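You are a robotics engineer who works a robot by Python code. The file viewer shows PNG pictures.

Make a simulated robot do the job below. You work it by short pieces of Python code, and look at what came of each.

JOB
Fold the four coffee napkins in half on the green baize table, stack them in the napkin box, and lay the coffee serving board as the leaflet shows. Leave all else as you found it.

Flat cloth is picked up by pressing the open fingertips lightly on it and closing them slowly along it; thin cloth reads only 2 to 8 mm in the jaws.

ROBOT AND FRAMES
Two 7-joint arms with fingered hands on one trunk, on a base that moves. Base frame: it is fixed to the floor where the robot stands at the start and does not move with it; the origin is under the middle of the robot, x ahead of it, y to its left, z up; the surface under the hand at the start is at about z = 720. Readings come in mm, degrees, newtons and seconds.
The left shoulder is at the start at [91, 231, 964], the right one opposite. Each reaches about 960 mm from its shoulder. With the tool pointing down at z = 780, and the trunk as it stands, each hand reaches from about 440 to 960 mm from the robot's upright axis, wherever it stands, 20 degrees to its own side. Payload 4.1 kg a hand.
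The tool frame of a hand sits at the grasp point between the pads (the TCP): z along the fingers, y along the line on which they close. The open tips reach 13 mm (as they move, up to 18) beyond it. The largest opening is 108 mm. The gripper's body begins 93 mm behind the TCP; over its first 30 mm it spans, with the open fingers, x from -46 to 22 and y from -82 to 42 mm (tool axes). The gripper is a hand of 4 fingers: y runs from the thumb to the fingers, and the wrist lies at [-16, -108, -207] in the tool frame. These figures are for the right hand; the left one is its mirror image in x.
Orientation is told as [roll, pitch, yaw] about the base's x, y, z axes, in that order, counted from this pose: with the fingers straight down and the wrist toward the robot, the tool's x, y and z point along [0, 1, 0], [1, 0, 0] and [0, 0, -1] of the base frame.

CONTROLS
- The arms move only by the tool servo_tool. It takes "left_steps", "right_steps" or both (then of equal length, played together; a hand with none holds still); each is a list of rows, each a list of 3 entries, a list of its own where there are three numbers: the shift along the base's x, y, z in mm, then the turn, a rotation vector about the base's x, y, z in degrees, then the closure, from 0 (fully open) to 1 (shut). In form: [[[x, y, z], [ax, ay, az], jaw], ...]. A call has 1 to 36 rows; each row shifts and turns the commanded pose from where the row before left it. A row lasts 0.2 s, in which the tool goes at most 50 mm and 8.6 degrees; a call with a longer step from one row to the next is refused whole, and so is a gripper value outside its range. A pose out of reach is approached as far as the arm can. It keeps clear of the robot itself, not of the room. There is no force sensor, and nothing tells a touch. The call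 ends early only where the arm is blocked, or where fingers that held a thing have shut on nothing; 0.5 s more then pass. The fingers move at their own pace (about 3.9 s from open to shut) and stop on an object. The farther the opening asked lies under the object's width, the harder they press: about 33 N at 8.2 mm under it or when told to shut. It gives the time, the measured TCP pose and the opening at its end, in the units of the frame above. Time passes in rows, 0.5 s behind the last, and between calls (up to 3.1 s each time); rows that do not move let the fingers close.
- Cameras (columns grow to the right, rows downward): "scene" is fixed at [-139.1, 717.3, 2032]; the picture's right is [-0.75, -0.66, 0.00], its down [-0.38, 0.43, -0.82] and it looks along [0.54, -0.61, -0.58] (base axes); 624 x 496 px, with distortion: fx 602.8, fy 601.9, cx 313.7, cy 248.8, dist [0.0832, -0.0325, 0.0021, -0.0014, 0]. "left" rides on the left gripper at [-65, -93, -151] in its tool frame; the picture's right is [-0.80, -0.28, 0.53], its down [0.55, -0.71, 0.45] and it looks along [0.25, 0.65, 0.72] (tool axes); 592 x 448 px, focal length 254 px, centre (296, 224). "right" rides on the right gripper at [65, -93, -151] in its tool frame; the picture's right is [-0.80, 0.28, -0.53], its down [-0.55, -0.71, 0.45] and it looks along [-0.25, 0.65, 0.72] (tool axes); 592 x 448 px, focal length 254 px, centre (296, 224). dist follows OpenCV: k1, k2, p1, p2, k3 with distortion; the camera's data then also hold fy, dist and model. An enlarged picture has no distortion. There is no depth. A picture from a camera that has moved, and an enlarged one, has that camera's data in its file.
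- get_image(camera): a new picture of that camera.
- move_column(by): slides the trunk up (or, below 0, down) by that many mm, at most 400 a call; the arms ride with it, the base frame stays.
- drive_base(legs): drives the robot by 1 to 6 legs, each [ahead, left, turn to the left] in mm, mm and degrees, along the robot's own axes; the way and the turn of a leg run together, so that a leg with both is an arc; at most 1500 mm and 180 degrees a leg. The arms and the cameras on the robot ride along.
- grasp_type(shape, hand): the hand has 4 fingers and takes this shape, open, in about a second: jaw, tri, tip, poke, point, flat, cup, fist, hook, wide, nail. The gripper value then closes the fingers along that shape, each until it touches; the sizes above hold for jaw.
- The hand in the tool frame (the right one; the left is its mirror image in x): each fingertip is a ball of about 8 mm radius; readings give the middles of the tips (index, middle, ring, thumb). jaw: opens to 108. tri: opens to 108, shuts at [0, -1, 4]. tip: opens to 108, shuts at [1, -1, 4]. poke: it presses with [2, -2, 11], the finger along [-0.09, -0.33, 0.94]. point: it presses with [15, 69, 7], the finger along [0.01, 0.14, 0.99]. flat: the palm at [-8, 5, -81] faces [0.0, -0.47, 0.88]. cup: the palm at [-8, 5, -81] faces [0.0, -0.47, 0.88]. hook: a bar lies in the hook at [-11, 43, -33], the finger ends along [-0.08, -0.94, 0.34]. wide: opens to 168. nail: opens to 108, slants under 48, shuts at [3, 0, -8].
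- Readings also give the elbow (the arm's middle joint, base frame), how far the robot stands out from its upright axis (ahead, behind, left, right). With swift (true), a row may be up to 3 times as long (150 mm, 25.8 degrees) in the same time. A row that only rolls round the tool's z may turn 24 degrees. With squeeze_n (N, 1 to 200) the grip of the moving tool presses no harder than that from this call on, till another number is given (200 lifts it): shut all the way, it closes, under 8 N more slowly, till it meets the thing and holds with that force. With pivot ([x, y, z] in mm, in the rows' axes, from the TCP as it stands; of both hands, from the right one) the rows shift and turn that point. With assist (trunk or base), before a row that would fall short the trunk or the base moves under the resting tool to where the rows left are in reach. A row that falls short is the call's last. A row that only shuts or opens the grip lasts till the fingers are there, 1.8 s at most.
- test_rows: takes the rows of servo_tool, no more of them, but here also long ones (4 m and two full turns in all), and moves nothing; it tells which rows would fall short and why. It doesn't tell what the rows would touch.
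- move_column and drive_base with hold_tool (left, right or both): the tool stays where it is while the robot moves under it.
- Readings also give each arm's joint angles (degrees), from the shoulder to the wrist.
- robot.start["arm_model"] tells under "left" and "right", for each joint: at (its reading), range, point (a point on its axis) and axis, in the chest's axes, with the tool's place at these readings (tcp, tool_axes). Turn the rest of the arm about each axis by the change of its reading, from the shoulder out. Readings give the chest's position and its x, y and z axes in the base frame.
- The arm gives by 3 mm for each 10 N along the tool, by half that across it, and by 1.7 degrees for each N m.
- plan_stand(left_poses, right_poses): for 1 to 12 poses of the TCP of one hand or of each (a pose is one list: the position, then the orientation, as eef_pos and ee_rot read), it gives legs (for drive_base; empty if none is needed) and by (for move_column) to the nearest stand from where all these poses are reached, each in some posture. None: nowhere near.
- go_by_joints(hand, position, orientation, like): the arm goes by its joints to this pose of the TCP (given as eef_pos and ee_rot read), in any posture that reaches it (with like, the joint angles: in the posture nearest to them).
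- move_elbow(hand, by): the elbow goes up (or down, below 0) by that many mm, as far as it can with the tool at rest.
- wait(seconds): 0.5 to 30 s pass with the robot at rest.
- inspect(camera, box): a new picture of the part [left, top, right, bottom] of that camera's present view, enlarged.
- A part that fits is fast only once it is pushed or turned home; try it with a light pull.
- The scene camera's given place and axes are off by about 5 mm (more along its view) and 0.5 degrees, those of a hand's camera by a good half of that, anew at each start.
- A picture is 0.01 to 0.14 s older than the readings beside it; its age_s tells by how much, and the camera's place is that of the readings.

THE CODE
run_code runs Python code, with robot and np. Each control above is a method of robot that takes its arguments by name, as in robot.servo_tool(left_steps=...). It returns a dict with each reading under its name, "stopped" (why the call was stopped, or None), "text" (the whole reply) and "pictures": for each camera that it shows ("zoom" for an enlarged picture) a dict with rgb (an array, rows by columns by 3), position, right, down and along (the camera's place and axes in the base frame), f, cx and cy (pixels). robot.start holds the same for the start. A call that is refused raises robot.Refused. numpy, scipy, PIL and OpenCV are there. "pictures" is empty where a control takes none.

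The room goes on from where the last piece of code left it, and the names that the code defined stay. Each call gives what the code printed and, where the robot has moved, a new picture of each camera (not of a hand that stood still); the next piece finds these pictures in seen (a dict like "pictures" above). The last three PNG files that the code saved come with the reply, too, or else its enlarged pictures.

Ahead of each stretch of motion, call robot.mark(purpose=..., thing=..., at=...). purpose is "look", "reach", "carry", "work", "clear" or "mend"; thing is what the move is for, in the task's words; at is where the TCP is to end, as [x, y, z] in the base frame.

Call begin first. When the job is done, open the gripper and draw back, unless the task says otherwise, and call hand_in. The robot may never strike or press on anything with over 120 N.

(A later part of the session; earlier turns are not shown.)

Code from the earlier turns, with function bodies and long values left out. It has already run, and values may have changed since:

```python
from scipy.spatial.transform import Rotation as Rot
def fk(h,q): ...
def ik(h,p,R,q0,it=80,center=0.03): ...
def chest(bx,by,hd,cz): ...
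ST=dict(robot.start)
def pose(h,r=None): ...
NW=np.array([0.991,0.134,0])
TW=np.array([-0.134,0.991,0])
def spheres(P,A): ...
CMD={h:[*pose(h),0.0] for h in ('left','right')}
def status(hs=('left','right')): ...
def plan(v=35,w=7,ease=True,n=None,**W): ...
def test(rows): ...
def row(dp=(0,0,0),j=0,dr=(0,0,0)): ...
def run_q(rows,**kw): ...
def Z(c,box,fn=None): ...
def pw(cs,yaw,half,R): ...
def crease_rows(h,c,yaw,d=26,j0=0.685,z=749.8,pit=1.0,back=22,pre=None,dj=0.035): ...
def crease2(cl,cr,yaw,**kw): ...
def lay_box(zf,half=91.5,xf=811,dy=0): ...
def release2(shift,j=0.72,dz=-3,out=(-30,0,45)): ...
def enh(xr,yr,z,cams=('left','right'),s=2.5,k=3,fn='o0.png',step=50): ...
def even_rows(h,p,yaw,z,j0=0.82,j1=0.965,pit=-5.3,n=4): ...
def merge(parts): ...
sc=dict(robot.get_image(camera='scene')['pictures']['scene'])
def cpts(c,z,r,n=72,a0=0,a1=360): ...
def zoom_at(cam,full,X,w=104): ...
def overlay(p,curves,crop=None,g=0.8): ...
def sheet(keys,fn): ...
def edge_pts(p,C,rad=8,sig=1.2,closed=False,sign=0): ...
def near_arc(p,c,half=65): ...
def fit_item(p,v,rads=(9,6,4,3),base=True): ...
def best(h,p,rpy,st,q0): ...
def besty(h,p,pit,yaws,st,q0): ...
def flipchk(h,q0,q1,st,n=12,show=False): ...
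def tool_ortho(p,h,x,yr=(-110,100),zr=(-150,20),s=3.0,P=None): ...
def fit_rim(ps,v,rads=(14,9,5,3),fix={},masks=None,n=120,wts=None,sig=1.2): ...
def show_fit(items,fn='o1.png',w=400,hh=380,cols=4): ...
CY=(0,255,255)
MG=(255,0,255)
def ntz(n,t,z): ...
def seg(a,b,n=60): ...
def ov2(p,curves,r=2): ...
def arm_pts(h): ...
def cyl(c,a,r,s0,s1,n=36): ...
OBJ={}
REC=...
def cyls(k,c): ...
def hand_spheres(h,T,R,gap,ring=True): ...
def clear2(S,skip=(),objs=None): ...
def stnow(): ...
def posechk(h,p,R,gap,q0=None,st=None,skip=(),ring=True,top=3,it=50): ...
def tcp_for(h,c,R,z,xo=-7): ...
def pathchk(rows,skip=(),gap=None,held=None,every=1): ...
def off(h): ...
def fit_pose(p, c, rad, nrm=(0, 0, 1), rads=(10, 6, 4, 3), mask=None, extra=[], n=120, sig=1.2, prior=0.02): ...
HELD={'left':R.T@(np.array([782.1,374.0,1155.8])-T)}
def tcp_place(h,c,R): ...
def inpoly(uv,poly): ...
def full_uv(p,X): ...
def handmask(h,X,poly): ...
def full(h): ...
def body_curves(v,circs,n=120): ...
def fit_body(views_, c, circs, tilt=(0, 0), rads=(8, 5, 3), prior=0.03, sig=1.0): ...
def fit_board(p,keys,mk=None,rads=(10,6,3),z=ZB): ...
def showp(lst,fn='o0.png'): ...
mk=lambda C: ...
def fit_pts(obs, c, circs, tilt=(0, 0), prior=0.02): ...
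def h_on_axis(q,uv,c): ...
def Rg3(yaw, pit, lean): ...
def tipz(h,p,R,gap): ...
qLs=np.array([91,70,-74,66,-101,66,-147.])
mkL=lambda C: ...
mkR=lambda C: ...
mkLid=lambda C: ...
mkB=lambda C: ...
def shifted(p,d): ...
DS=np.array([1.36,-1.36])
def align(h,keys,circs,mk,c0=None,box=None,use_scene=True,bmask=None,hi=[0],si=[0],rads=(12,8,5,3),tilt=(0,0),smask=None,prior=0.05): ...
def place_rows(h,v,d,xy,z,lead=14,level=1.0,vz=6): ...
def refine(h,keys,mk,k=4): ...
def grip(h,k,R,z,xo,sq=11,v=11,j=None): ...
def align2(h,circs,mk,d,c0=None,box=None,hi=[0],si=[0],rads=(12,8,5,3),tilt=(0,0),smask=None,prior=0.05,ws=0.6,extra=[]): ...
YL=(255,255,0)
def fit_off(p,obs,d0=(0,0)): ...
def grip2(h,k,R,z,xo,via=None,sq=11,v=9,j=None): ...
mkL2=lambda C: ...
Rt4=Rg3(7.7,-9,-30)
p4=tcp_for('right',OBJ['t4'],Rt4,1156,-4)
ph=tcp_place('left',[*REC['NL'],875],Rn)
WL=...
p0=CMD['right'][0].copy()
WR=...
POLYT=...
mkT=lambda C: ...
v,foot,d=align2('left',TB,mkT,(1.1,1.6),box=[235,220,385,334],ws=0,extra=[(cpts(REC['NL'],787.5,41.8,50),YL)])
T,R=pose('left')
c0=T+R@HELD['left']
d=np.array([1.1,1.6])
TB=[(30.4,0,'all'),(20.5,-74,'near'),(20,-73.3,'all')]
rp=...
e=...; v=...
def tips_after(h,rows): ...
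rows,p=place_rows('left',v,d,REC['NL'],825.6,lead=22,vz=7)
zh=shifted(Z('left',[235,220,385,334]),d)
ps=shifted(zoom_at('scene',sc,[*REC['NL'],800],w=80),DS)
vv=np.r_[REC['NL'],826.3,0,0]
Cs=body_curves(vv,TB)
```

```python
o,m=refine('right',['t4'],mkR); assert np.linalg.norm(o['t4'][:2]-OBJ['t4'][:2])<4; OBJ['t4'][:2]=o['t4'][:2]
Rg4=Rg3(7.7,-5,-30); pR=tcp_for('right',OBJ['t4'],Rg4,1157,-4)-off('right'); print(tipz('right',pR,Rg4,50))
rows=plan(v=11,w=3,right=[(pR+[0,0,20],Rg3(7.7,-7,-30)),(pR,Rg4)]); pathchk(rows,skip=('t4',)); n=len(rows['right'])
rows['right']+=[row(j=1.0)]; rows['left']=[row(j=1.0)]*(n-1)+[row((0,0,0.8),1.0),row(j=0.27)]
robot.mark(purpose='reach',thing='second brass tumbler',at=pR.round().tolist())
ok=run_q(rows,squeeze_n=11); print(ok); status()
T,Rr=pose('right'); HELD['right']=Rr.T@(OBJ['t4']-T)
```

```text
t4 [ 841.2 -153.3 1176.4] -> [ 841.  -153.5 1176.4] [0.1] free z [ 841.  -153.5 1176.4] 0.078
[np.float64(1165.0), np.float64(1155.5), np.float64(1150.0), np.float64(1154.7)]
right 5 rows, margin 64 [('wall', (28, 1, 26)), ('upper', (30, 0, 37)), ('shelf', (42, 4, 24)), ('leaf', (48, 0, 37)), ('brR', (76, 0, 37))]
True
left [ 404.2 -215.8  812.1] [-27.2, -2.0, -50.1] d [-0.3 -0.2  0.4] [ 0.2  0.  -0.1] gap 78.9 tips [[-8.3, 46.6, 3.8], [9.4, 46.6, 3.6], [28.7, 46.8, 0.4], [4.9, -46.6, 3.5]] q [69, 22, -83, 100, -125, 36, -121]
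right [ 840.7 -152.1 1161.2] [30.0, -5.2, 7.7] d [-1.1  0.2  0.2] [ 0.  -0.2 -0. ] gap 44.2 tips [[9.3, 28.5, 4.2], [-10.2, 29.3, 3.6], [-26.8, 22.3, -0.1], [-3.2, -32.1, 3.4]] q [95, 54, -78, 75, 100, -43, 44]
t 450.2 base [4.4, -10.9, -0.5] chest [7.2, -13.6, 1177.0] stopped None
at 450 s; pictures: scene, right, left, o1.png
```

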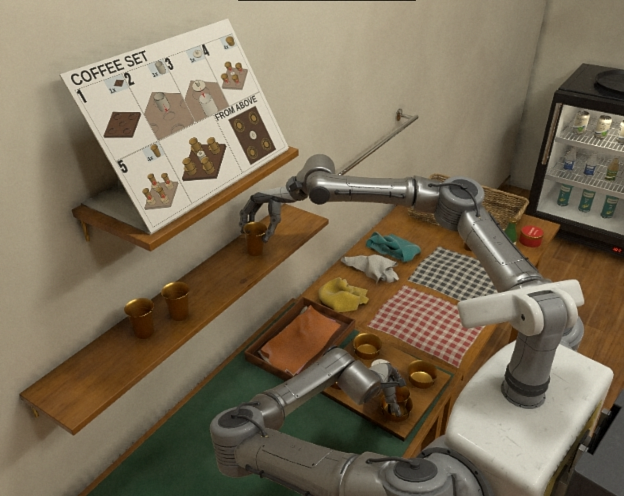

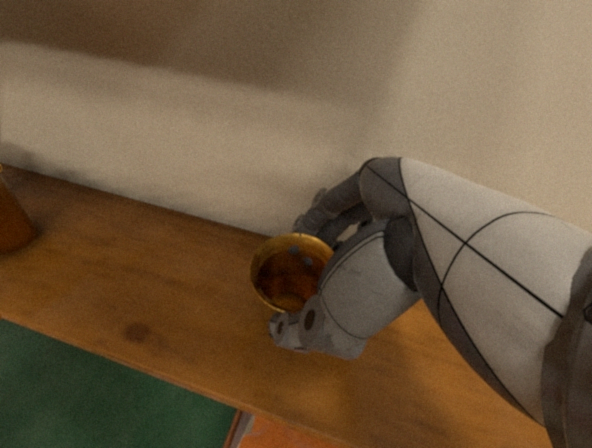

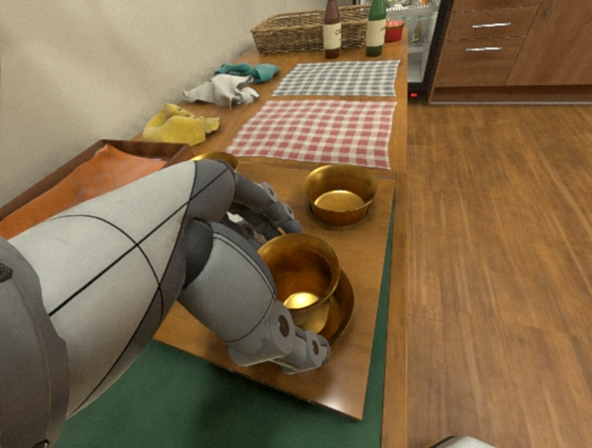

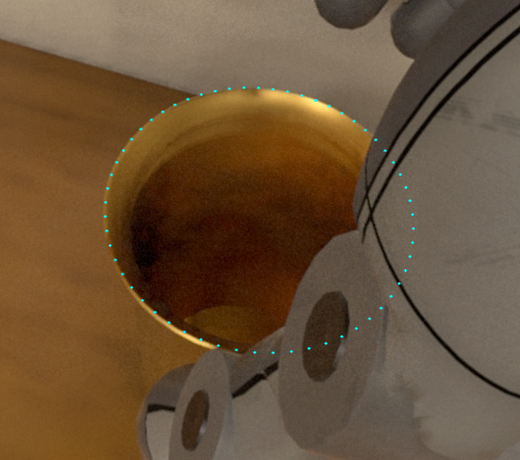

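```python
OBJ['tNL']=np.r_[REC['NL'],827.8]; OBJ['t2']=np.array([804,223.7,1176.4]); OBJ.pop('t4')
for yaw,pit,ln in ((8,-5,30),(8,-8,30),(8,-5,35),(8,-11,33)):
    R=Rg3(yaw,pit,ln); p=tcp_for('left',OBJ['t2'],R,1157,-4); q,m,o=posechk('left',p,R,75,qLs,skip=('t2',),top=4)
    print(yaw,pit,ln,m,[x for x in o if x[0]!='shelf'],posechk('left',p+[0,0,36],R,75,q)[2],posechk('left',p+TW*30+[0,0,25],R,75,q)[2],tipz('left',p,R,50))
for yaw in (0,10,25):
    R=Rg3(yaw,-5,-30); p=tcp_place('right',[*REC['NR'],827.5],R); q,m,o=posechk('right',p,R,75,np.array([32,93,-92,128,-32,-30,128.]),skip=('board','table')); print(yaw,m,q.round(0),o,posechk('right',p+[0,0,55],R,50,q)[1])
```

```text
8 -5 30 31 [('wall', 16, 26), ('upper', 49, 0), ('t3', 53, 31)] [('t2', 12, 31), ('wall', 16, 26), ('upper', 18, 37)] [('wall', 16, 26), ('t2', 16, 10), ('upper', 29, 37)] [np.float64(1166.4), np.float64(1156.9), np.float64(1151.4), np.float64(1156.1)]
8 -8 30 32 [('wall', 16, 26), ('upper', 54, 0), ('t3', 54, 31)] [('t2', 11, 31), ('wall', 16, 26), ('upper', 24, 37)] [('t2', 16, 31), ('wall', 16, 26), ('upper', 35, 37)] [np.float64(1168.0), np.float64(1158.6), np.float64(1153.1), np.float64(1154.3)]
8 -5 35 29 [('wall', 16, 26), ('t3', 53, 31), ('upper', 56, 37)] [('t2', 12, 31), ('wall', 16, 26), ('upper', 20, 37)] [('wall', 16, 26), ('t2', 17, 31), ('upper', 33, 37)] [np.float64(1167.3), np.float64(1156.4), np.float64(1149.4), np.float64(1156.1)]
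8 -11 33 32 [('wall', 17, 26), ('t3', 55, 31), ('upper', 67, 37)] [('t2', 9, 31), ('wall', 17, 26), ('upper', 31, 37)] [('t2', 16, 31), ('wall', 17, 26), ('upper', 43, 37)] [np.float64(1170.2), np.float64(1160.1), np.float64(1153.8), np.float64(1152.6)]
0 20 [-15.  87. -36. 124. -23.  -8. 125.] [('bNR', 9, 31), ('lid', 41, 10), ('pot', 42, 10)] 13
10 25 [-10.  88. -39. 119. -26.   4. 123.] [('bNR', 9, 31), ('lid', 36, 10), ('pot', 37, 10)] 17
25 32 [  0.  88. -45. 111. -28.  20. 120.] [('bNR', 9, 31), ('lid', 32, 10), ('pot', 33, 10)] 25
at 450 s; pictures: none, as the robot has not moved
```

```python
Rt2=Rg3(8,-5,30); p2=tcp_for('left',OBJ['t2'],Rt2,1157.5,-4); p2h=p2+TW*30+[0,0,28]-NW*1
pl0=CMD['left'][0].copy(); CMD['left'][2]=0.27; pr0=CMD['right'][0].copy()
Rn=Rg3(-5,-5,-30); ph=tcp_place('right',[*REC['NR'],875],Rn)
WL=[(pl0+[0,0,42],None,0.27,14),((440,-150,905),Rg3(-44,-4,27)),((545,90,1060),Rg3(-15,-7,28)),((655,235,1185),Rg3(5,-8,30)),((745,250,1196),Rg3(8,-7,30),0.3),(p2h,Rg3(8,-6,30),0.3,18)]
WR=[(pr0+[-1,-1,12],None,None,8),(pr0-NW*55-TW*12+[0,0,16],None,None,22),(pr0-NW*135-TW*45+[0,0,14],None,None,30),((560,-330,1010),Rg3(0,-5,-30)),(ph+[36,-3,30],Rn),(ph,Rn,None,18)]
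rows=plan(v=40,left=WL,right=WR); pathchk({'left':rows['left']}); pathchk({'right':rows['right']},gap=46)
if test(rows):
    robot.mark(purpose='carry',thing='second brass tumbler',at=(ph-[0,0,48]).round().tolist())
    ok=run_q(rows); print(ok); status()
d=np.array([0.1,0.1]); T,R=pose('right'); c0=T+R@HELD['right']; full('right')
zh=shifted(Z('right',[207,220,357,334]),d); ps=shifted(zoom_at('scene',sc,c0-[0,0,35],w=80),DS)
Cs=body_curves(np.r_[c0,0,0],TB); showp([(zh,[(Cs[0][::4],CY)]),(ps,[(Cs[0][::4],CY),(Cs[1][::4],MG)])])
```

```text
left 29 rows, margin 21 [('tNL', (7, 1, 31)), ('t2', (11, 25, 17)), ('bNL', (16, 0, 24)), ('wall', (17, 28, 26)), ('lid', (21, 0, 26))]
right 29 rows, margin 10 [('upper', (35, 2, 1)), ('wall', (36, 0, 28)), ('shelf', (43, 0, 24)), ('bNR', (53, 28, 24)), ('leaf', (56, 2, 1))]
29 rows: every row is in reach
True
left [ 798.7  252.  1191.8] [-29.8, -6.0, 8.1] d [-0.   0.2  0.9] [0.2 0.  0.1] gap 76.8 tips [[-9.1, 45.7, 4.3], [9.7, 46.3, 4.2], [27.2, 45.6, -0.1], [5.1, -45.8, 3.3]] q [85, 67, -65, 66, -81, 52, -145]
right [ 412.5 -353.4  860.3] [30.1, -4.9, -4.9] d [-0.9 -0.1  0.5] [0.1 0.1 0.1] gap 43.2 tips [[9.3, 28.5, 4.2], [-10.2, 29.3, 3.6], [-26.8, 22.3, -0.1], [-3.2, -32.1, 3.4]] q [-16, 100, -34, 128, -44, -13, 158]
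t 457.2 base [4.4, -10.9, -0.5] chest [5.2, -13.0, 1177.2] stopped None
at 457 s; pictures: scene, right, left, o0.png
```

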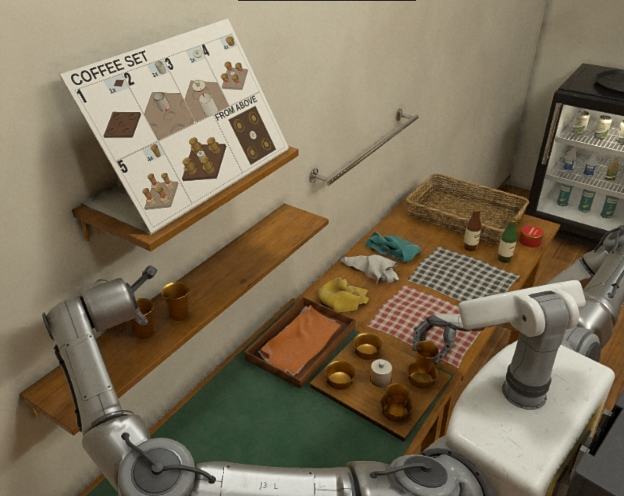

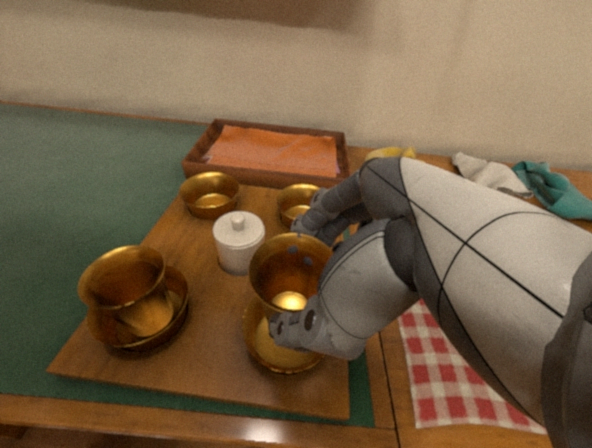

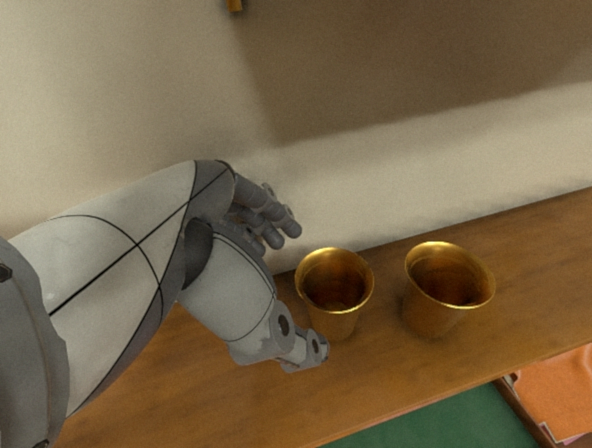

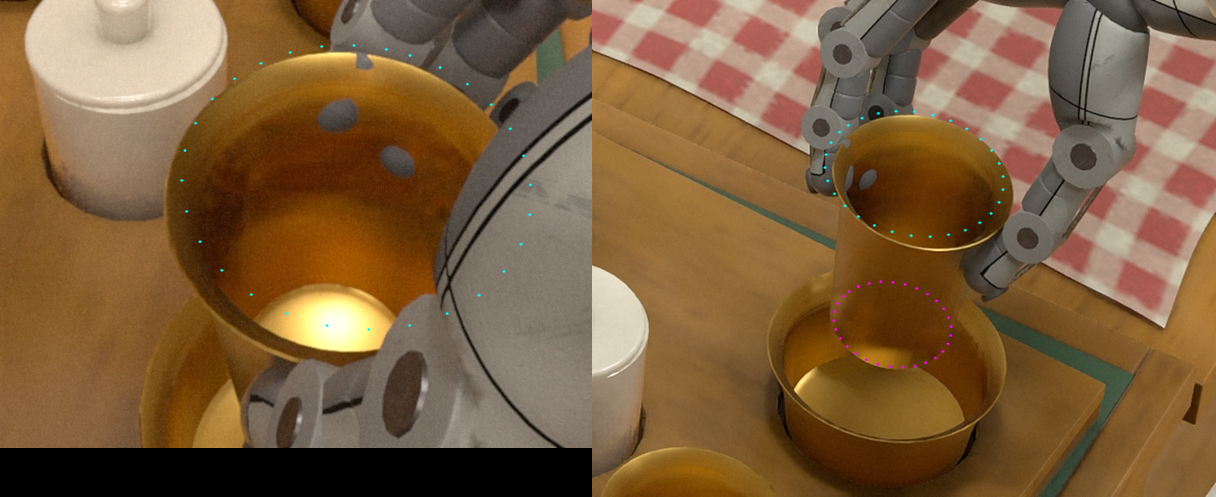

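```python
print(ST['right_elbow'])
v,e=fit_pts([(zh,0,[(165,200),(172,150),(200,105),(245,73),(295,56),(345,52),(395,60),(440,78),(480,108),(170,250),(188,292),(220,328),(262,352),(300,362)]),(zh,2,[(255,318),(285,295),(330,284),(370,295),(396,316)]),(ps,0,[(241,165),(252,140),(285,119),(325,115),(370,126),(405,155),(420,190),(408,228),(375,247),(340,251),(295,240),(260,213)])],c0,TB); print(v.round(1),e)
Cs=body_curves(v,TB); print('foot',Cs[1][:-1].mean(0).round(1),'in tool',(R.T@(v[:3]+np.r_[d,0]-T)).round(1)); VIN={'right':(R.T@(v[:3]+np.r_[d,0]-T),R.T@np.array([np.sin(np.radians(v[3])),np.sin(np.radians(v[4])),1]))}
showp([(zh,[(Cs[0][::2],CY),(Cs[2][::3],MG),(cpts(REC['NR'],787.4,41.8,60),YL)]),(ps,[(Cs[0][::2],CY),(Cs[1][::3],MG),(cpts(REC['NR'],787.4,41.8,60),YL)])],'o1.png')
rows,p=place_rows('right',v,d,REC['NR'],826.4,lead=22,vz=7); print(tips_after('right',rows),len(rows['right'])); test(rows)
```

```text
[71.0, -633.0, 1219.0]
[ 407.2 -352.8  876.    -4.8    1.7] 0.88
foot [ 413.4 -355.1  802.3] in tool [  8.3  -3.9 -13.8]
[811.1 801.5 796.  805.2] 9
9 rows: every row is in reach
at 457 s; pictures: scene, o1.png
```

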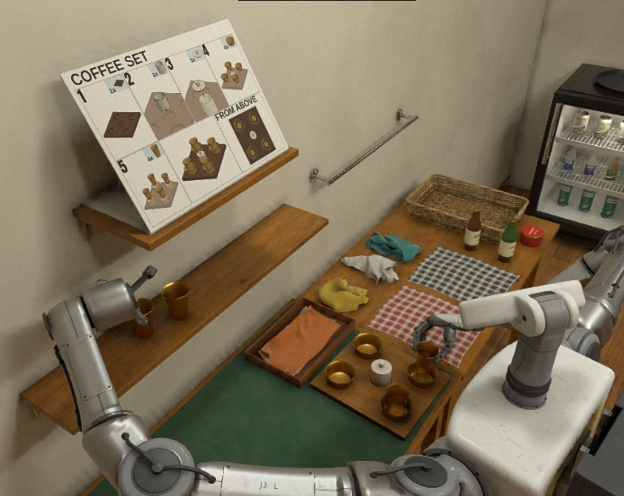

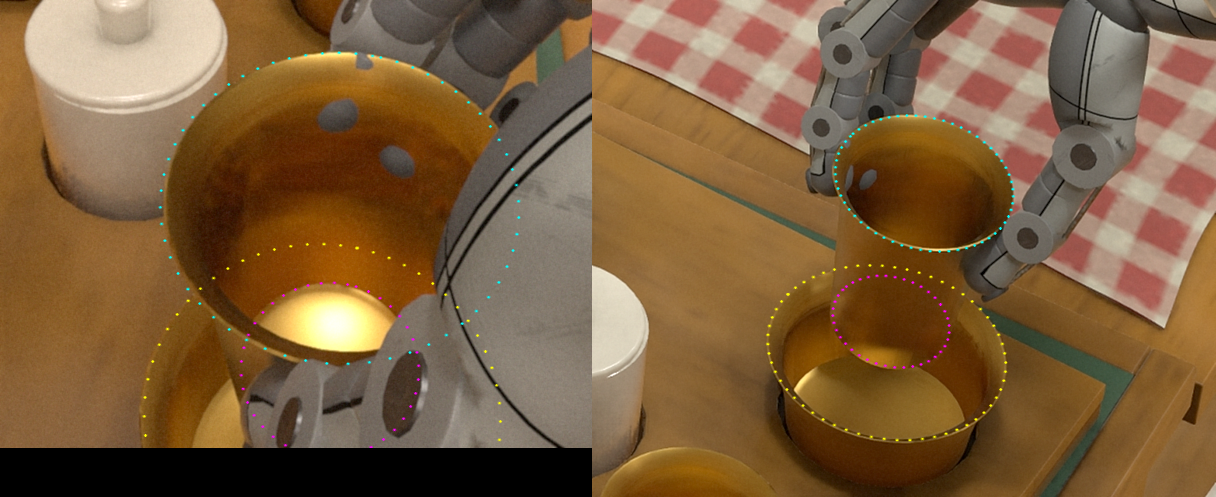

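```python
rows,p=place_rows('right',v,d,REC['NR']+[-1.8,0.6],827.0,lead=22,vz=7,level=0.65); print(tips_after('right',rows))
ok=run_q(rows); status(['right'])
zh=shifted(Z('right',[207,220,357,334]),d); ps=shifted(zoom_at('scene',sc,[*REC['NR'],800],w=80),DS)
Cs=body_curves(np.r_[REC['NR'],827.5,0,0],TB)
showp([(zh,[(Cs[0][::2],CY),(Cs[2][::3],MG)]),(ps,[(Cs[0][::2],CY),(Cs[1][::3],MG)])])
o,m=refine('left',['t2','t3'],mkL2)
```

```text
[812.6 803.2 797.6 805. ]
right [ 416.4 -353.9  813.6] [30.9, -1.8, -5.3] d [-0.5  0.5  3. ] [ 0.  -0.  -0.2] gap 42.8 tips [[9.3, 28.5, 4.2], [-9.3, 29.3, 4.9], [-26.8, 22.3, -0.1], [-3.2, -32.1, 3.4]] q [-7, 92, -45, 124, -34, -12, 145]
t 459.5 base [4.4, -10.9, -0.5] chest [4.9, -12.5, 1177.6] stopped None
t2 [ 804.   223.7 1176.4] -> [ 804.1  223.8 1176.4] [0.06] free z [ 804.1  223.7 1176.3] 0.043
t3 [ 790.3  134.8 1176.3] -> [ 791.2  137.2 1176.3] [0.05] free z [ 791.1  137.3 1176.5] 0.039
at 460 s; pictures: scene, right, o0.png, o1.png
```

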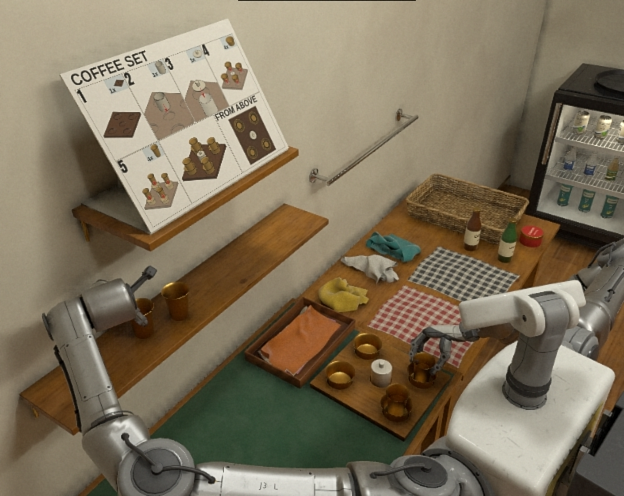

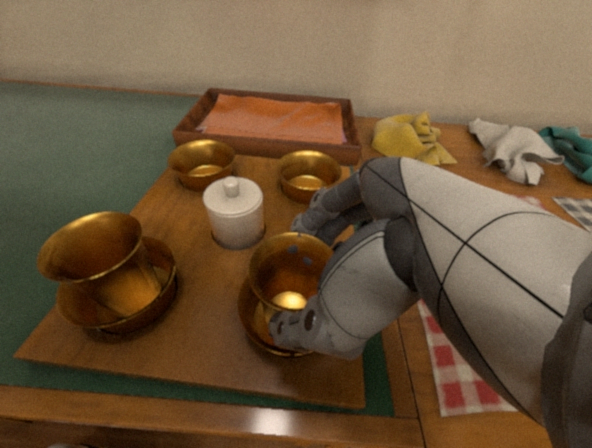

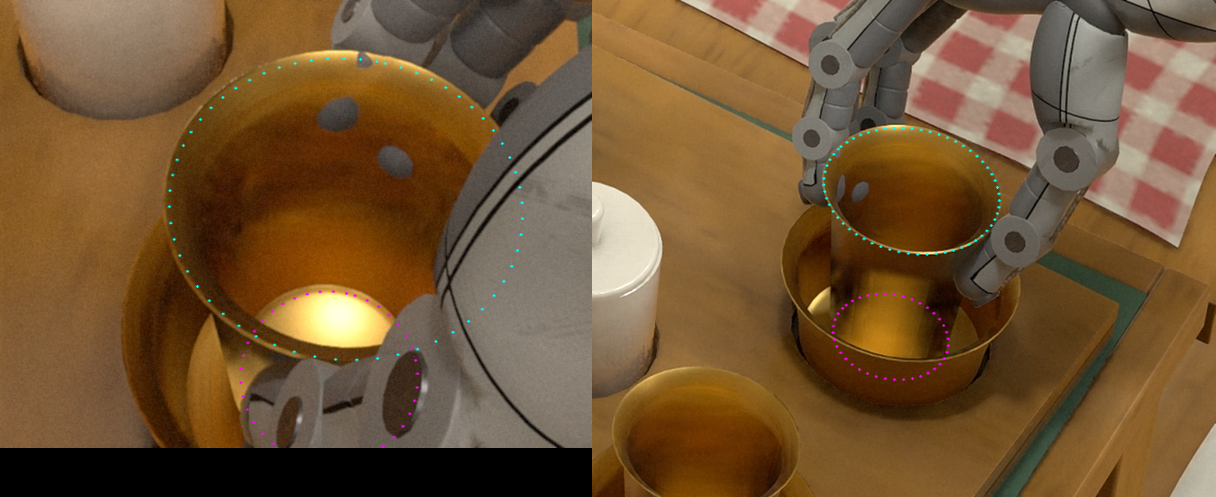

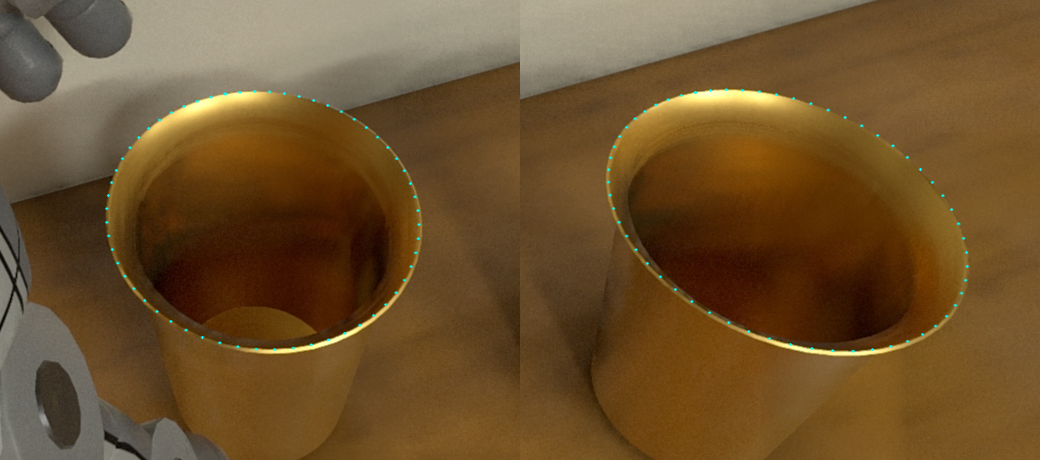

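```python
OBJ['t2'][:2]=o['t2'][:2]
pL=tcp_for('left',OBJ['t2'],Rt2,1158.5,-4)+NW*2-off('left'); print(tipz('left',pL,Rt2,50))
rows=plan(v=12,w=3,left=[(pL+TW*10+[0,0,14],Rt2),(pL,Rt2)]); pathchk(rows); n=len(rows['left'])
rows['left']+=[row(j=1.0)]; rows['right']=[row(j=1.0)]*(n-1)+[row((0,0,2.4),1.0),row(j=0.27)]
robot.mark(purpose='reach',thing='third brass tumbler',at=pL.round().tolist())
ok=run_q(rows,squeeze_n=11); print(ok); status()
T,Rr=pose('left'); HELD['left']=Rr.T@(OBJ['t2']-T)
OBJ['tNR']=np.r_[REC['NR'],828]
for yaw,pit,ln in ((7.7,-6,-30),(7.7,-9,-33),(0,-9,-33),(-8,-9,-33)):
    R=Rg3(yaw,pit,ln); p=tcp_for('right',OBJ['t3'],R,1157.5,-4)+NW*2; q,m,o_=posechk('right',p,R,75,np.array([96,32,-75,73,76,-53,67.]),skip=('t3','t2','shelf'))
    print(yaw,pit,ln,m,q.round(0),o_[:2],posechk('right',p-TW*60+[0,0,12],R,75,q,skip=('t2','shelf'))[2],tipz('right',p,R,50))
```

```text
[np.float64(1167.2), np.float64(1157.7), np.float64(1152.2), np.float64(1156.9)]
left 6 rows, margin 27 [('t2', (7, 2, 31)), ('wall', (13, 2, 26)), ('upper', (29, 0, 37)), ('shelf', (44, 5, 24)), ('leaf', (47, 0, 37))]
True
left [ 806.2  221.4 1164.1] [-29.8, -4.9, 8.0] d [ 0.1 -0.3  0.8] [0.2 0.1 0. ] gap 42.8 tips [[-8.0, 27.7, 3.7], [10.2, 28.7, 4.8], [27.7, 23.1, -0.1], [2.6, -30.7, 3.3]] q [85, 64, -66, 67, -84, 50, -142]
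right [ 415.4 -354.9  813.7] [30.8, -1.9, -5.3] d [-1.5 -0.5  0.7] [-0.1 -0.1 -0.3] gap 80.2 tips [[7.6, 47.5, 4.7], [-10.2, 46.3, 5.4], [-27.1, 48.0, -0.5], [-5.3, -47.0, 2.7]] q [-8, 92, -45, 124, -34, -12, 145]
t 463.1 base [4.4, -10.9, -0.5] chest [5.3, -13.1, 1177.5] stopped None
7.7 -6 -30 49 [ 97.  26. -72.  73.  70. -50.  77.] [('upper', 26, 0), ('wall', 39, 26)] [('upper', 14, 0), ('t3', 29, 10), ('leaf', 33, 0)] [np.float64(1167.4), np.float64(1158.0), np.float64(1152.5), np.float64(1156.0)]
7.7 -9 -33 50 [ 94.  28. -72.  77.  65. -46.  81.] [('wall', 40, 26), ('upper', 40, 0)] [('upper', 28, 0), ('t3', 29, 10), ('wall', 40, 26)] [np.float64(1169.7), np.float64(1159.4), np.float64(1153.1), np.float64(1154.3)]
0 -9 -33 50 [ 95.  27. -73.  79.  56. -51.  94.] [('wall', 42, 12), ('upper', 44, 0)] [('t3', 32, 31), ('upper', 33, 0), ('wall', 42, 12)] [np.float64(1169.7), np.float64(1159.4), np.float64(1153.1), np.float64(1154.3)]
-8 -9 -33 48 [ 95.  26. -74.  80.  50. -58. 103.] [('wall', 43, 10), ('upper', 50, 0)] [('t3', 27, 31), ('upper', 39, 0), ('wall', 43, 10)] [np.float64(1169.7), np.float64(1159.4), np.float64(1153.1), np.float64(1154.3)]
at 463 s; pictures: scene, right, left
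```

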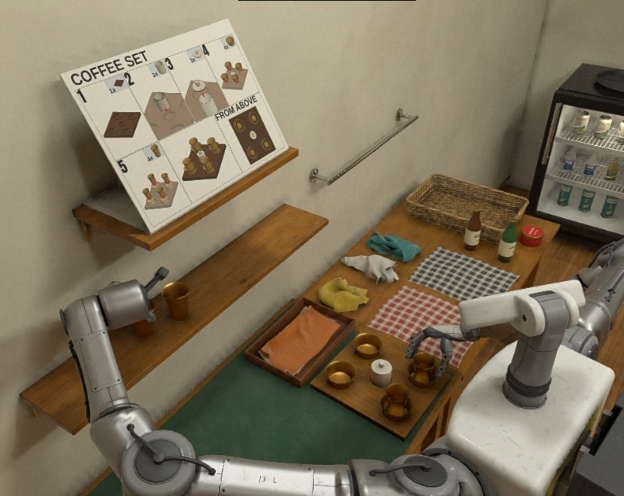

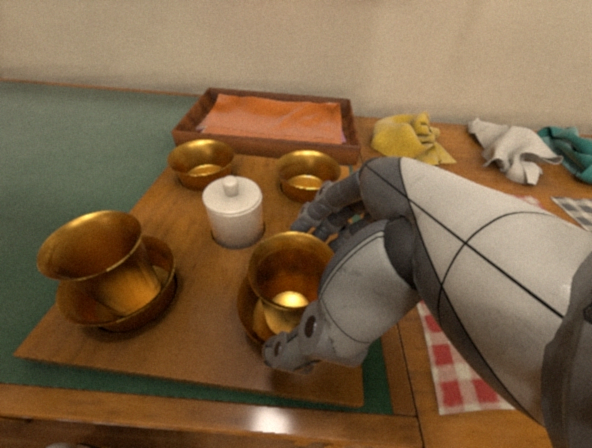

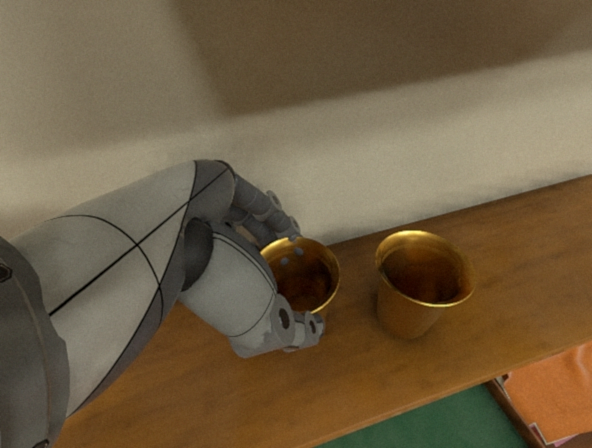

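```python
def armdist(rows):
    S={}; st=stnow(); c,Rc=chest(*st)
    for h,x in rows.items():
        p,R=CMD[h][0].copy(),CMD[h][1].copy(); q=np.array(ST[h+'_joint angles']); S[h]=[]
        for dp,dr,j in x:
            p=p+dp; R=Rot.from_rotvec(np.radians(dr)).as_matrix()@R
            q,e,m,P=ik(h,Rc.T@(p-c),Rc.T@R,q,16); tp,tR,P,A=fk(h,q); s=spheres(P@Rc.T+c,A@Rc.T)+hand_spheres(h,p,R,75)+[(p-[0,0,35],45)]
            S[h].append((np.array([a for a,b in s]),np.array([b for a,b in s]),q))
    D=[int((np.linalg.norm(a[0][:,None]-b[0][None],axis=2)-a[1][:,None]-b[1][None]).min()) for a,b in zip(S['left'],S['right'])]
    print('arm gap',D); print('end q',S['left'][-1][2].round(0),S['right'][-1][2].round(0)); return min(D)
OBJ.pop('t2'); Rt3=Rg3(0,-8,-32); p3=tcp_for('right',OBJ['t3'],Rt3,1158.5,-4)+NW*2; p3h=p3-TW*62+[0,0,10]
pl0=CMD['left'][0].copy(); CMD['right'][2]=0.27; pr0=CMD['right'][0].copy()
Rn=Rg3(-33,-3,30); ph=tcp_place('left',[*REC['FL'],876],Rn)
WL=[(pl0+[-1,1,12],None,None,8),(pl0-NW*60+TW*12+[0,0,16],None,None,22),(pl0-NW*150+TW*12+[0,0,13],None,None,30),((600,60,1030),Rg3(-12,-4,30)),(ph+[3,50,36],Rg3(-31,-3,30)),(ph,Rn,None,18)]
WR=[(pr0+[0,-3,42],None,0.27,14),((480,-360,910),Rg3(-3,-4,-31)),((580,-310,1050),Rg3(0,-7,-32)),((655,-170,1165),Rt3),((720,-20,1176),Rt3,0.3),(p3h,Rt3,0.3,22)]
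rows=plan(v=40,left=WL,right=WR); pathchk({'left':rows['left']},gap=46); pathchk({'right':rows['right']}); armdist(rows); test(rows)
```

```text
left 30 rows, margin 30 [('wall', (22, 0, 28)), ('upper', (38, 4, 37)), ('shelf', (46, 0, 24)), ('t3', (47, 0, 31)), ('leaf', (56, 4, 37))]
right 30 rows, margin 11 [('tNR', (5, 1, 31)), ('bNR', (16, 0, 24)), ('upper', (29, 29, 0)), ('t3', (34, 29, 31)), ('board', (40, 0, 24))]
arm gap [680, 678, 674, 668, 646, 617, 591, 559, 523, 488, 456, 418, 365, 306, 251, 207, 169, 128, 94, 76, 76, 60, 48, 53, 66, 84, 105, 122, 135, 140]
end q [  83.   26.  -92.   79. -102.   21. -124.] [ 92.  33. -68.  82.  60. -54.  86.]
30 rows: every row is in reach
at 463 s; pictures: scene
```

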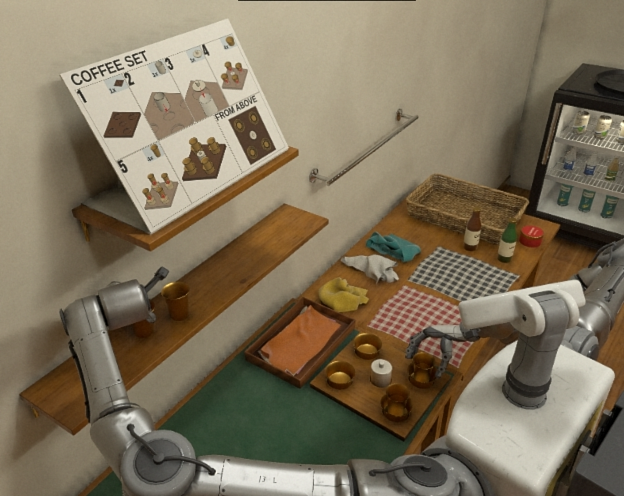

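```python
WR=[(pr0+[0,-3,42],None,0.27,14),((470,-365,900),Rg3(-3,-4,-31)),((560,-335,1020),Rg3(0,-7,-32)),((640,-250,1140),Rt3),((680,-130,1172),Rt3,0.3),((700,-50,1172),Rt3,0.3,25)]
rows=plan(v=40,left=WL,right=WR); pathchk({'right':rows['right']}); g=armdist(rows)
if g>60 and test(rows):
    robot.mark(purpose='carry',thing='third brass tumbler',at=(ph-[0,0,48]).round().tolist())
    ok=run_q(rows); print(ok); status()
d=np.array([1.0,1.4]); T,R=pose('left'); c0=T+R@HELD['left']; full('left')
zh=shifted(Z('left',[235,220,385,334]),d); ps=shifted(zoom_at('scene',sc,c0-[0,0,35],w=80),DS)
Cs=body_curves(np.r_[c0-np.r_[d,0],0,0],TB); showp([(zh,[(Cs[0][::4],CY),(cpts(REC['FL'],787.4,41.8,60),YL)]),(ps,[(Cs[0][::4],CY),(Cs[1][::4],MG)])])
```

```text
right 27 rows, margin 11 [('tNR', (5, 1, 31)), ('bNR', (16, 0, 24)), ('board', (41, 0, 24)), ('lid', (44, 0, 10)), ('pot', (45, 0, 10))]
arm gap [679, 677, 674, 669, 651, 628, 603, 568, 532, 499, 468, 425, 374, 323, 279, 243, 209, 172, 139, 109, 98, 93, 81, 60, 48, 45, 45]
end q [  81.   26.  -90.   79. -103.   23. -125.] [ 85.  57. -65. 113.  59. -57.  94.]
at 463 s; pictures: o0.png
```

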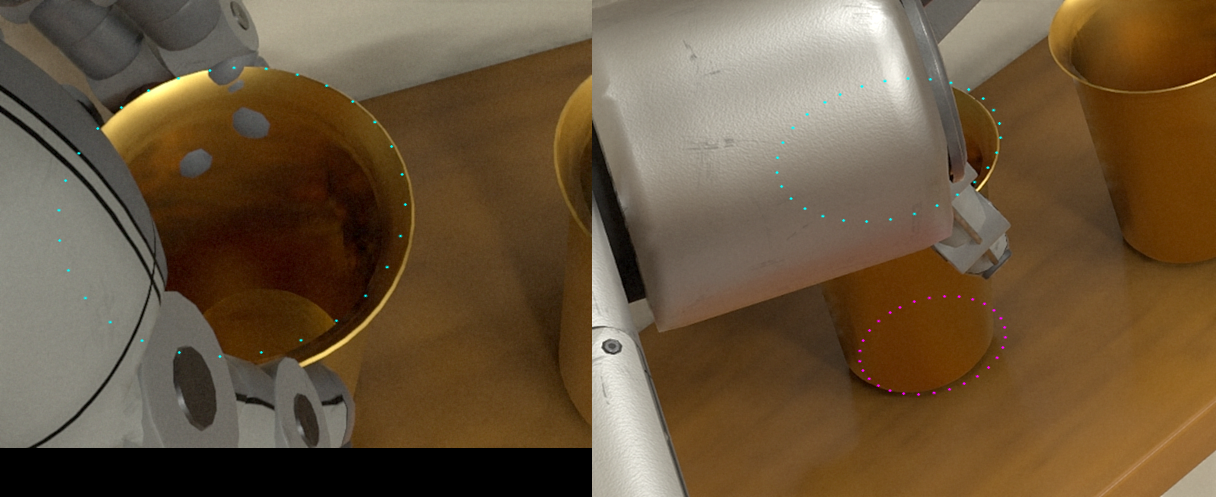

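```python
WR=[(pr0+[0,-3,42],None,0.27,14),((470,-365,900),Rg3(-3,-4,-31)),((560,-345,1020),Rg3(0,-7,-32)),((655,-300,1145),Rt3),((725,-245,1170),Rt3,0.3),((760,-200,1170),Rt3,0.3,25)]
rows=plan(v=40,left=WL,right=WR); pathchk({'right':rows['right']}); g=armdist(rows)
if g>60 and test(rows):
    robot.mark(purpose='carry',thing='third brass tumbler',at=(ph-[0,0,48]).round().tolist())
    ok=run_q(rows); print(ok); status()
    d=np.array([1.0,1.4]); T,R=pose('left'); c0=T+R@HELD['left']; full('left')
    zh=shifted(Z('left',[235,220,385,334]),d); ps=shifted(zoom_at('scene',sc,c0-[0,0,35],w=80),DS)
    Cs=body_curves(np.r_[c0-np.r_[d,0],0,0],TB); showp([(zh,[(Cs[0][::4],CY),(cpts(REC['FL'],787.4,41.8,60),YL)]),(ps,[(Cs[0][::4],CY),(Cs[1][::4],MG)])])
```

```text
right 27 rows, margin 12 [('tNR', (5, 1, 31)), ('bNR', (16, 0, 24)), ('board', (41, 0, 24)), ('lid', (44, 0, 10)), ('pot', (45, 0, 10))]
arm gap [679, 677, 674, 669, 652, 628, 603, 570, 536, 507, 479, 441, 397, 355, 320, 293, 266, 235, 207, 186, 168, 160, 159, 159, 162, 163, 160]
end q [  81.   26.  -90.   79. -103.   23. -125.] [ 82.  68. -66. 101.  77. -45.  68.]
27 rows: every row is in reach
True
left [ 581.9 -204.   864. ] [-30.0, -2.7, -32.9] d [ 0.2 -0.   0.3] [0.2 0.3 0.1] gap 43.5 tips [[-9.7, 27.6, 4.8], [8.7, 30.2, 4.0], [27.7, 23.1, -0.1], [2.6, -30.7, 3.3]] q [74, 25, -79, 80, -108, 31, -129]
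right [ 758.8 -200.5 1170.8] [32.0, -8.0, 0.0] d [-1.2 -0.5  0.8] [ 0. -0. -0.] gap 78.2 tips [[8.0, 45.8, 5.5], [-10.3, 46.0, 5.5], [-27.2, 45.8, -0.7], [-4.9, -45.6, 3.1]] q [86, 70, -70, 103, 78, -43, 70]
t 470.0 base [4.4, -10.9, -0.5] chest [7.1, -13.9, 1177.1] stopped None
at 470 s; pictures: scene, right, left, o0.png
```

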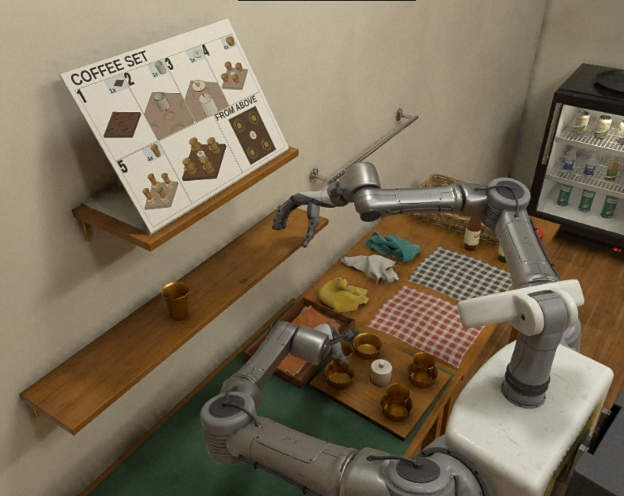

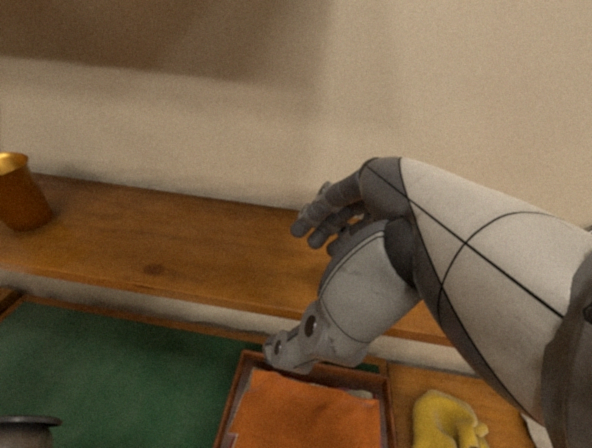

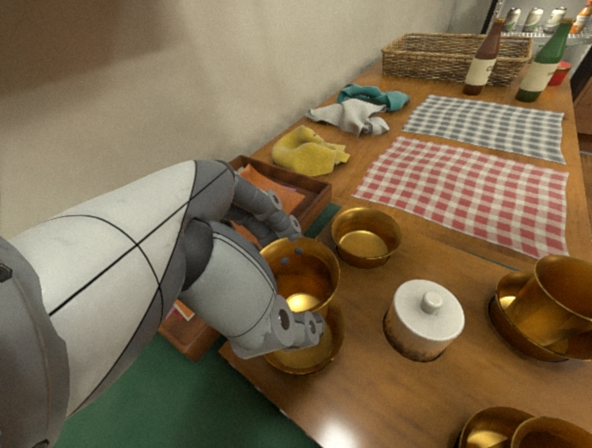

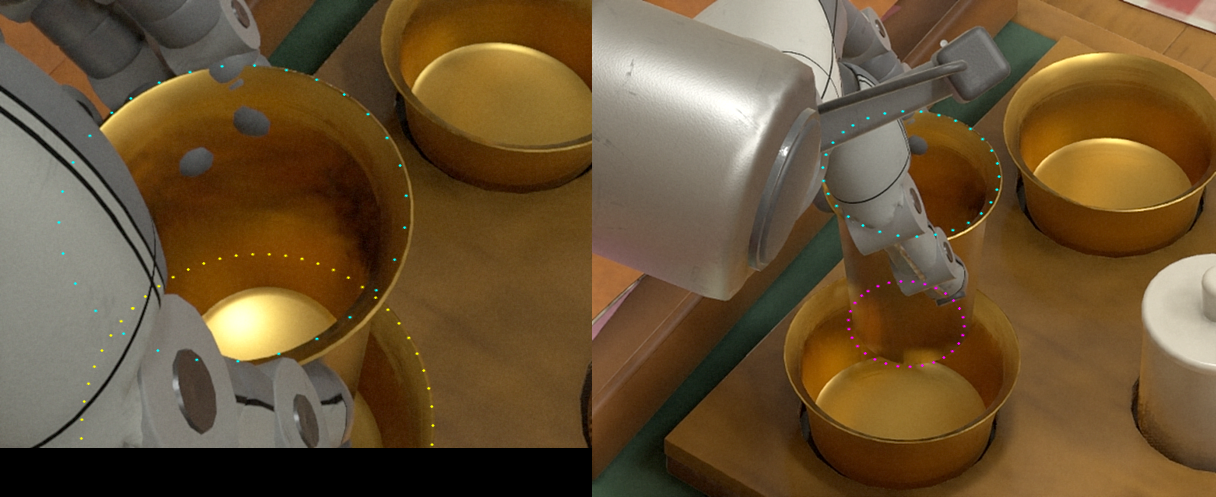

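```python
v,e=fit_pts([(zh,0,[(103,133),(140,97),(190,73),(280,68),(330,85),(372,115),(400,155),(413,200),(410,250),(392,290),(360,327),(325,353)]),(zh,2,[(207,325),(235,297),(275,287),(310,297),(337,322)]),(ps,0,[(318,112),(355,117),(390,140),(409,175),(402,205),(380,228),(358,239),(232,185)])],c0,TB); print(v.round(1),e)
Cs=body_curves(v,TB); print('foot',Cs[1][:-1].mean(0).round(1),'in tool',(R.T@(v[:3]+np.r_[d,0]-T)).round(1))
rows,p=place_rows('left',v,d,REC['FL'],827.3,lead=22,vz=7,level=0.8); print(tips_after('left',rows),len(rows['left']))
if e<1.5 and np.linalg.norm(v[:2]-REC['FL'])<7 and abs(v[2]-876)<4 and tips_after('left',rows).min()>797 and test(rows):
    ok=run_q(rows); status(['left'])
    zh=shifted(Z('left',[235,220,385,334]),d); ps=shifted(zoom_at('scene',sc,[*REC['FL'],800],w=80),DS)
    Cs=body_curves(np.r_[REC['FL'],828,0,0],TB)
showp([(zh,[(Cs[0][::2],CY),(Cs[2][::3],MG)]),(ps,[(Cs[0][::2],CY),(Cs[1][::3],MG)])])
```

```text
[ 579.1 -201.1  876.6   -0.5    3.3] 0.84
foot [ 579.8 -205.4  802.7] in tool [ -4.1  -3.3 -12.3]
[815.1 807.2 801.7 809.4] 9
9 rows: every row is in reach
left [ 584.8 -203.3  815.8] [-28.0, -1.1, -33.1] d [ 0.3 -0.   1.6] [ 0.   0.1 -0. ] gap 43.2 tips [[-9.7, 27.6, 4.8], [8.7, 30.2, 4.0], [27.7, 23.1, -0.1], [2.6, -30.7, 3.3]] q [72, 22, -81, 75, -108, 30, -133]
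t 472.3 base [4.4, -10.9, -0.5] chest [6.7, -13.9, 1177.2] stopped None
at 472 s; pictures: scene, left, o0.png
```

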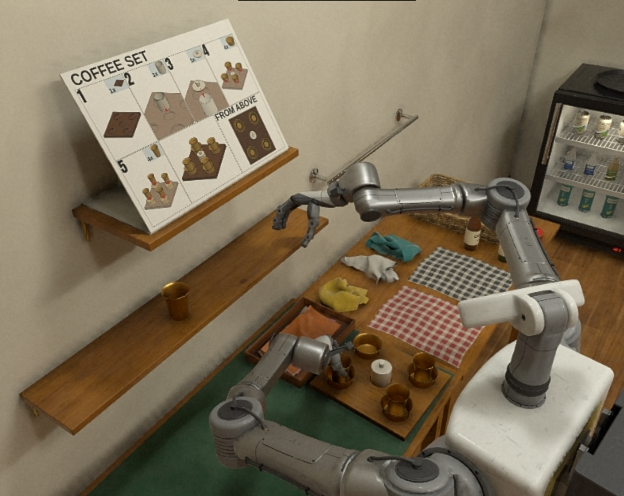

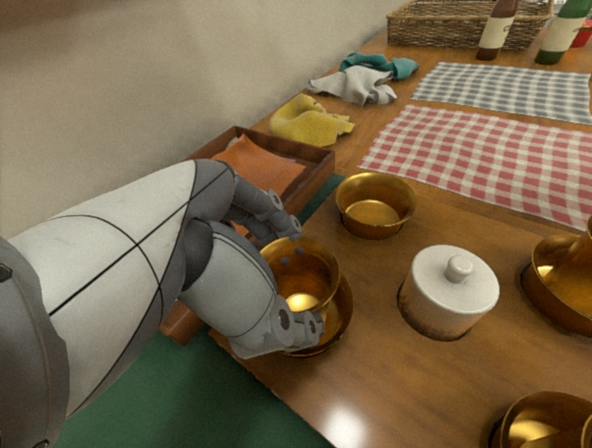

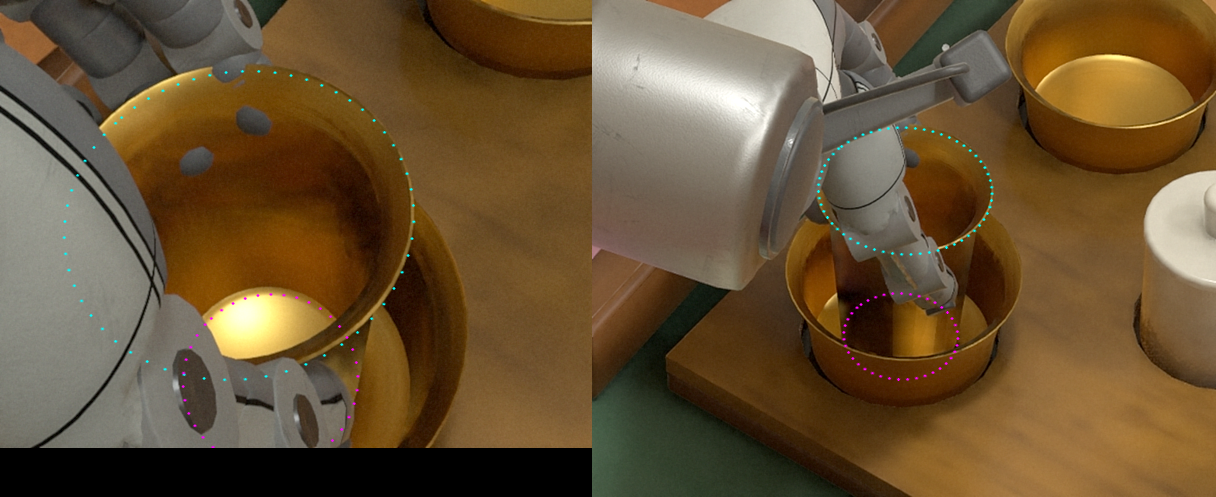

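```python
robot.mark(purpose='clear',thing='third brass tumbler',at=[585,-203,858])
ok=run_q({'left':[row((0,0,1.1),1.0),row(j=0.27)]}); CMD['left'][2]=0.27; print(ok,ST['left_finger_gap'])
OBJ['tFL']=np.r_[REC['FL'],828]
pl0=CMD['left'][0].copy(); pr0=CMD['right'][0].copy()
WL=[(pl0+[0,2,42],None,0.27,14),((580,-110,872),Rg3(-28,-2,28),0.22),((565,110,875),Rg3(-15,-3,20),0.1),((545,290,880),Rg3(-5,-4,12),0.0)]
WR=[(pr0+[2,8,0],None),(pr0+[12,50,0],None),((785,-20,1174),Rt3),(p3h,Rt3,0.3,22)]
rows=plan(v=40,left=WL,right=WR); pathchk(rows); g=armdist(rows)
if g>60 and test(rows):
    robot.mark(purpose='reach',thing='fourth brass tumbler',at=p3.round().tolist())
    ok=run_q(rows); print(ok); status()
    o,m=refine('right',['t3'],mkR)
```

```text
True 79.9
left 17 rows, margin 26 [('tFL', (6, 0, 31)), ('bFL', (21, 0, 24)), ('nbox', (33, 0, 24)), ('board', (47, 0, 24)), ('table', (63, 0, 24))]
right 17 rows, margin 42 [('upper', (29, 16, 0)), ('t3', (34, 16, 31)), ('wall', (42, 16, 12)), ('leaf', (48, 16, 0)), ('shelf', (53, 0, 24))]
arm gap [172, 162, 155, 152, 170, 185, 196, 207, 217, 226, 237, 248, 261, 275, 289, 301, 306]
end q [  63.   89.  -81.  118. -125.   32. -115.] [ 93.  34. -71.  82.  61. -52.  88.]
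17 rows: every row is in reach
True
left [544.3 289.5 880.9] [-11.9, -3.9, -5.2] d [-0.7 -0.5  0.9] [ 0.1  0.1 -0.2] gap 106.4 tips [[-9.3, 60.3, 4.3], [9.6, 62.4, 5.0], [27.2, 62.6, -0.4], [7.3, -60.5, 2.6]] q [62, 88, -78, 118, -124, 33, -116]
right [ 799.4   75.1 1174.6] [31.9, -8.0, 0.1] d [-0.4  0.2  0.6] [-0.1 -0.   0.1] gap 78.2 tips [[8.0, 45.8, 5.5], [-10.3, 46.0, 5.5], [-27.2, 45.8, -0.7], [-4.9, -45.6, 3.1]] q [96, 36, -75, 84, 62, -50, 90]
t 478.7 base [4.4, -10.9, -0.5] chest [6.5, -10.6, 1177.2] stopped None
t3 [ 790.3  134.8 1176.3] -> [ 790.   135.4 1176.3] [0.07] free z [ 789.1  134.6 1177.7] 0.053
at 479 s; pictures: scene, right, left, o1.png
```

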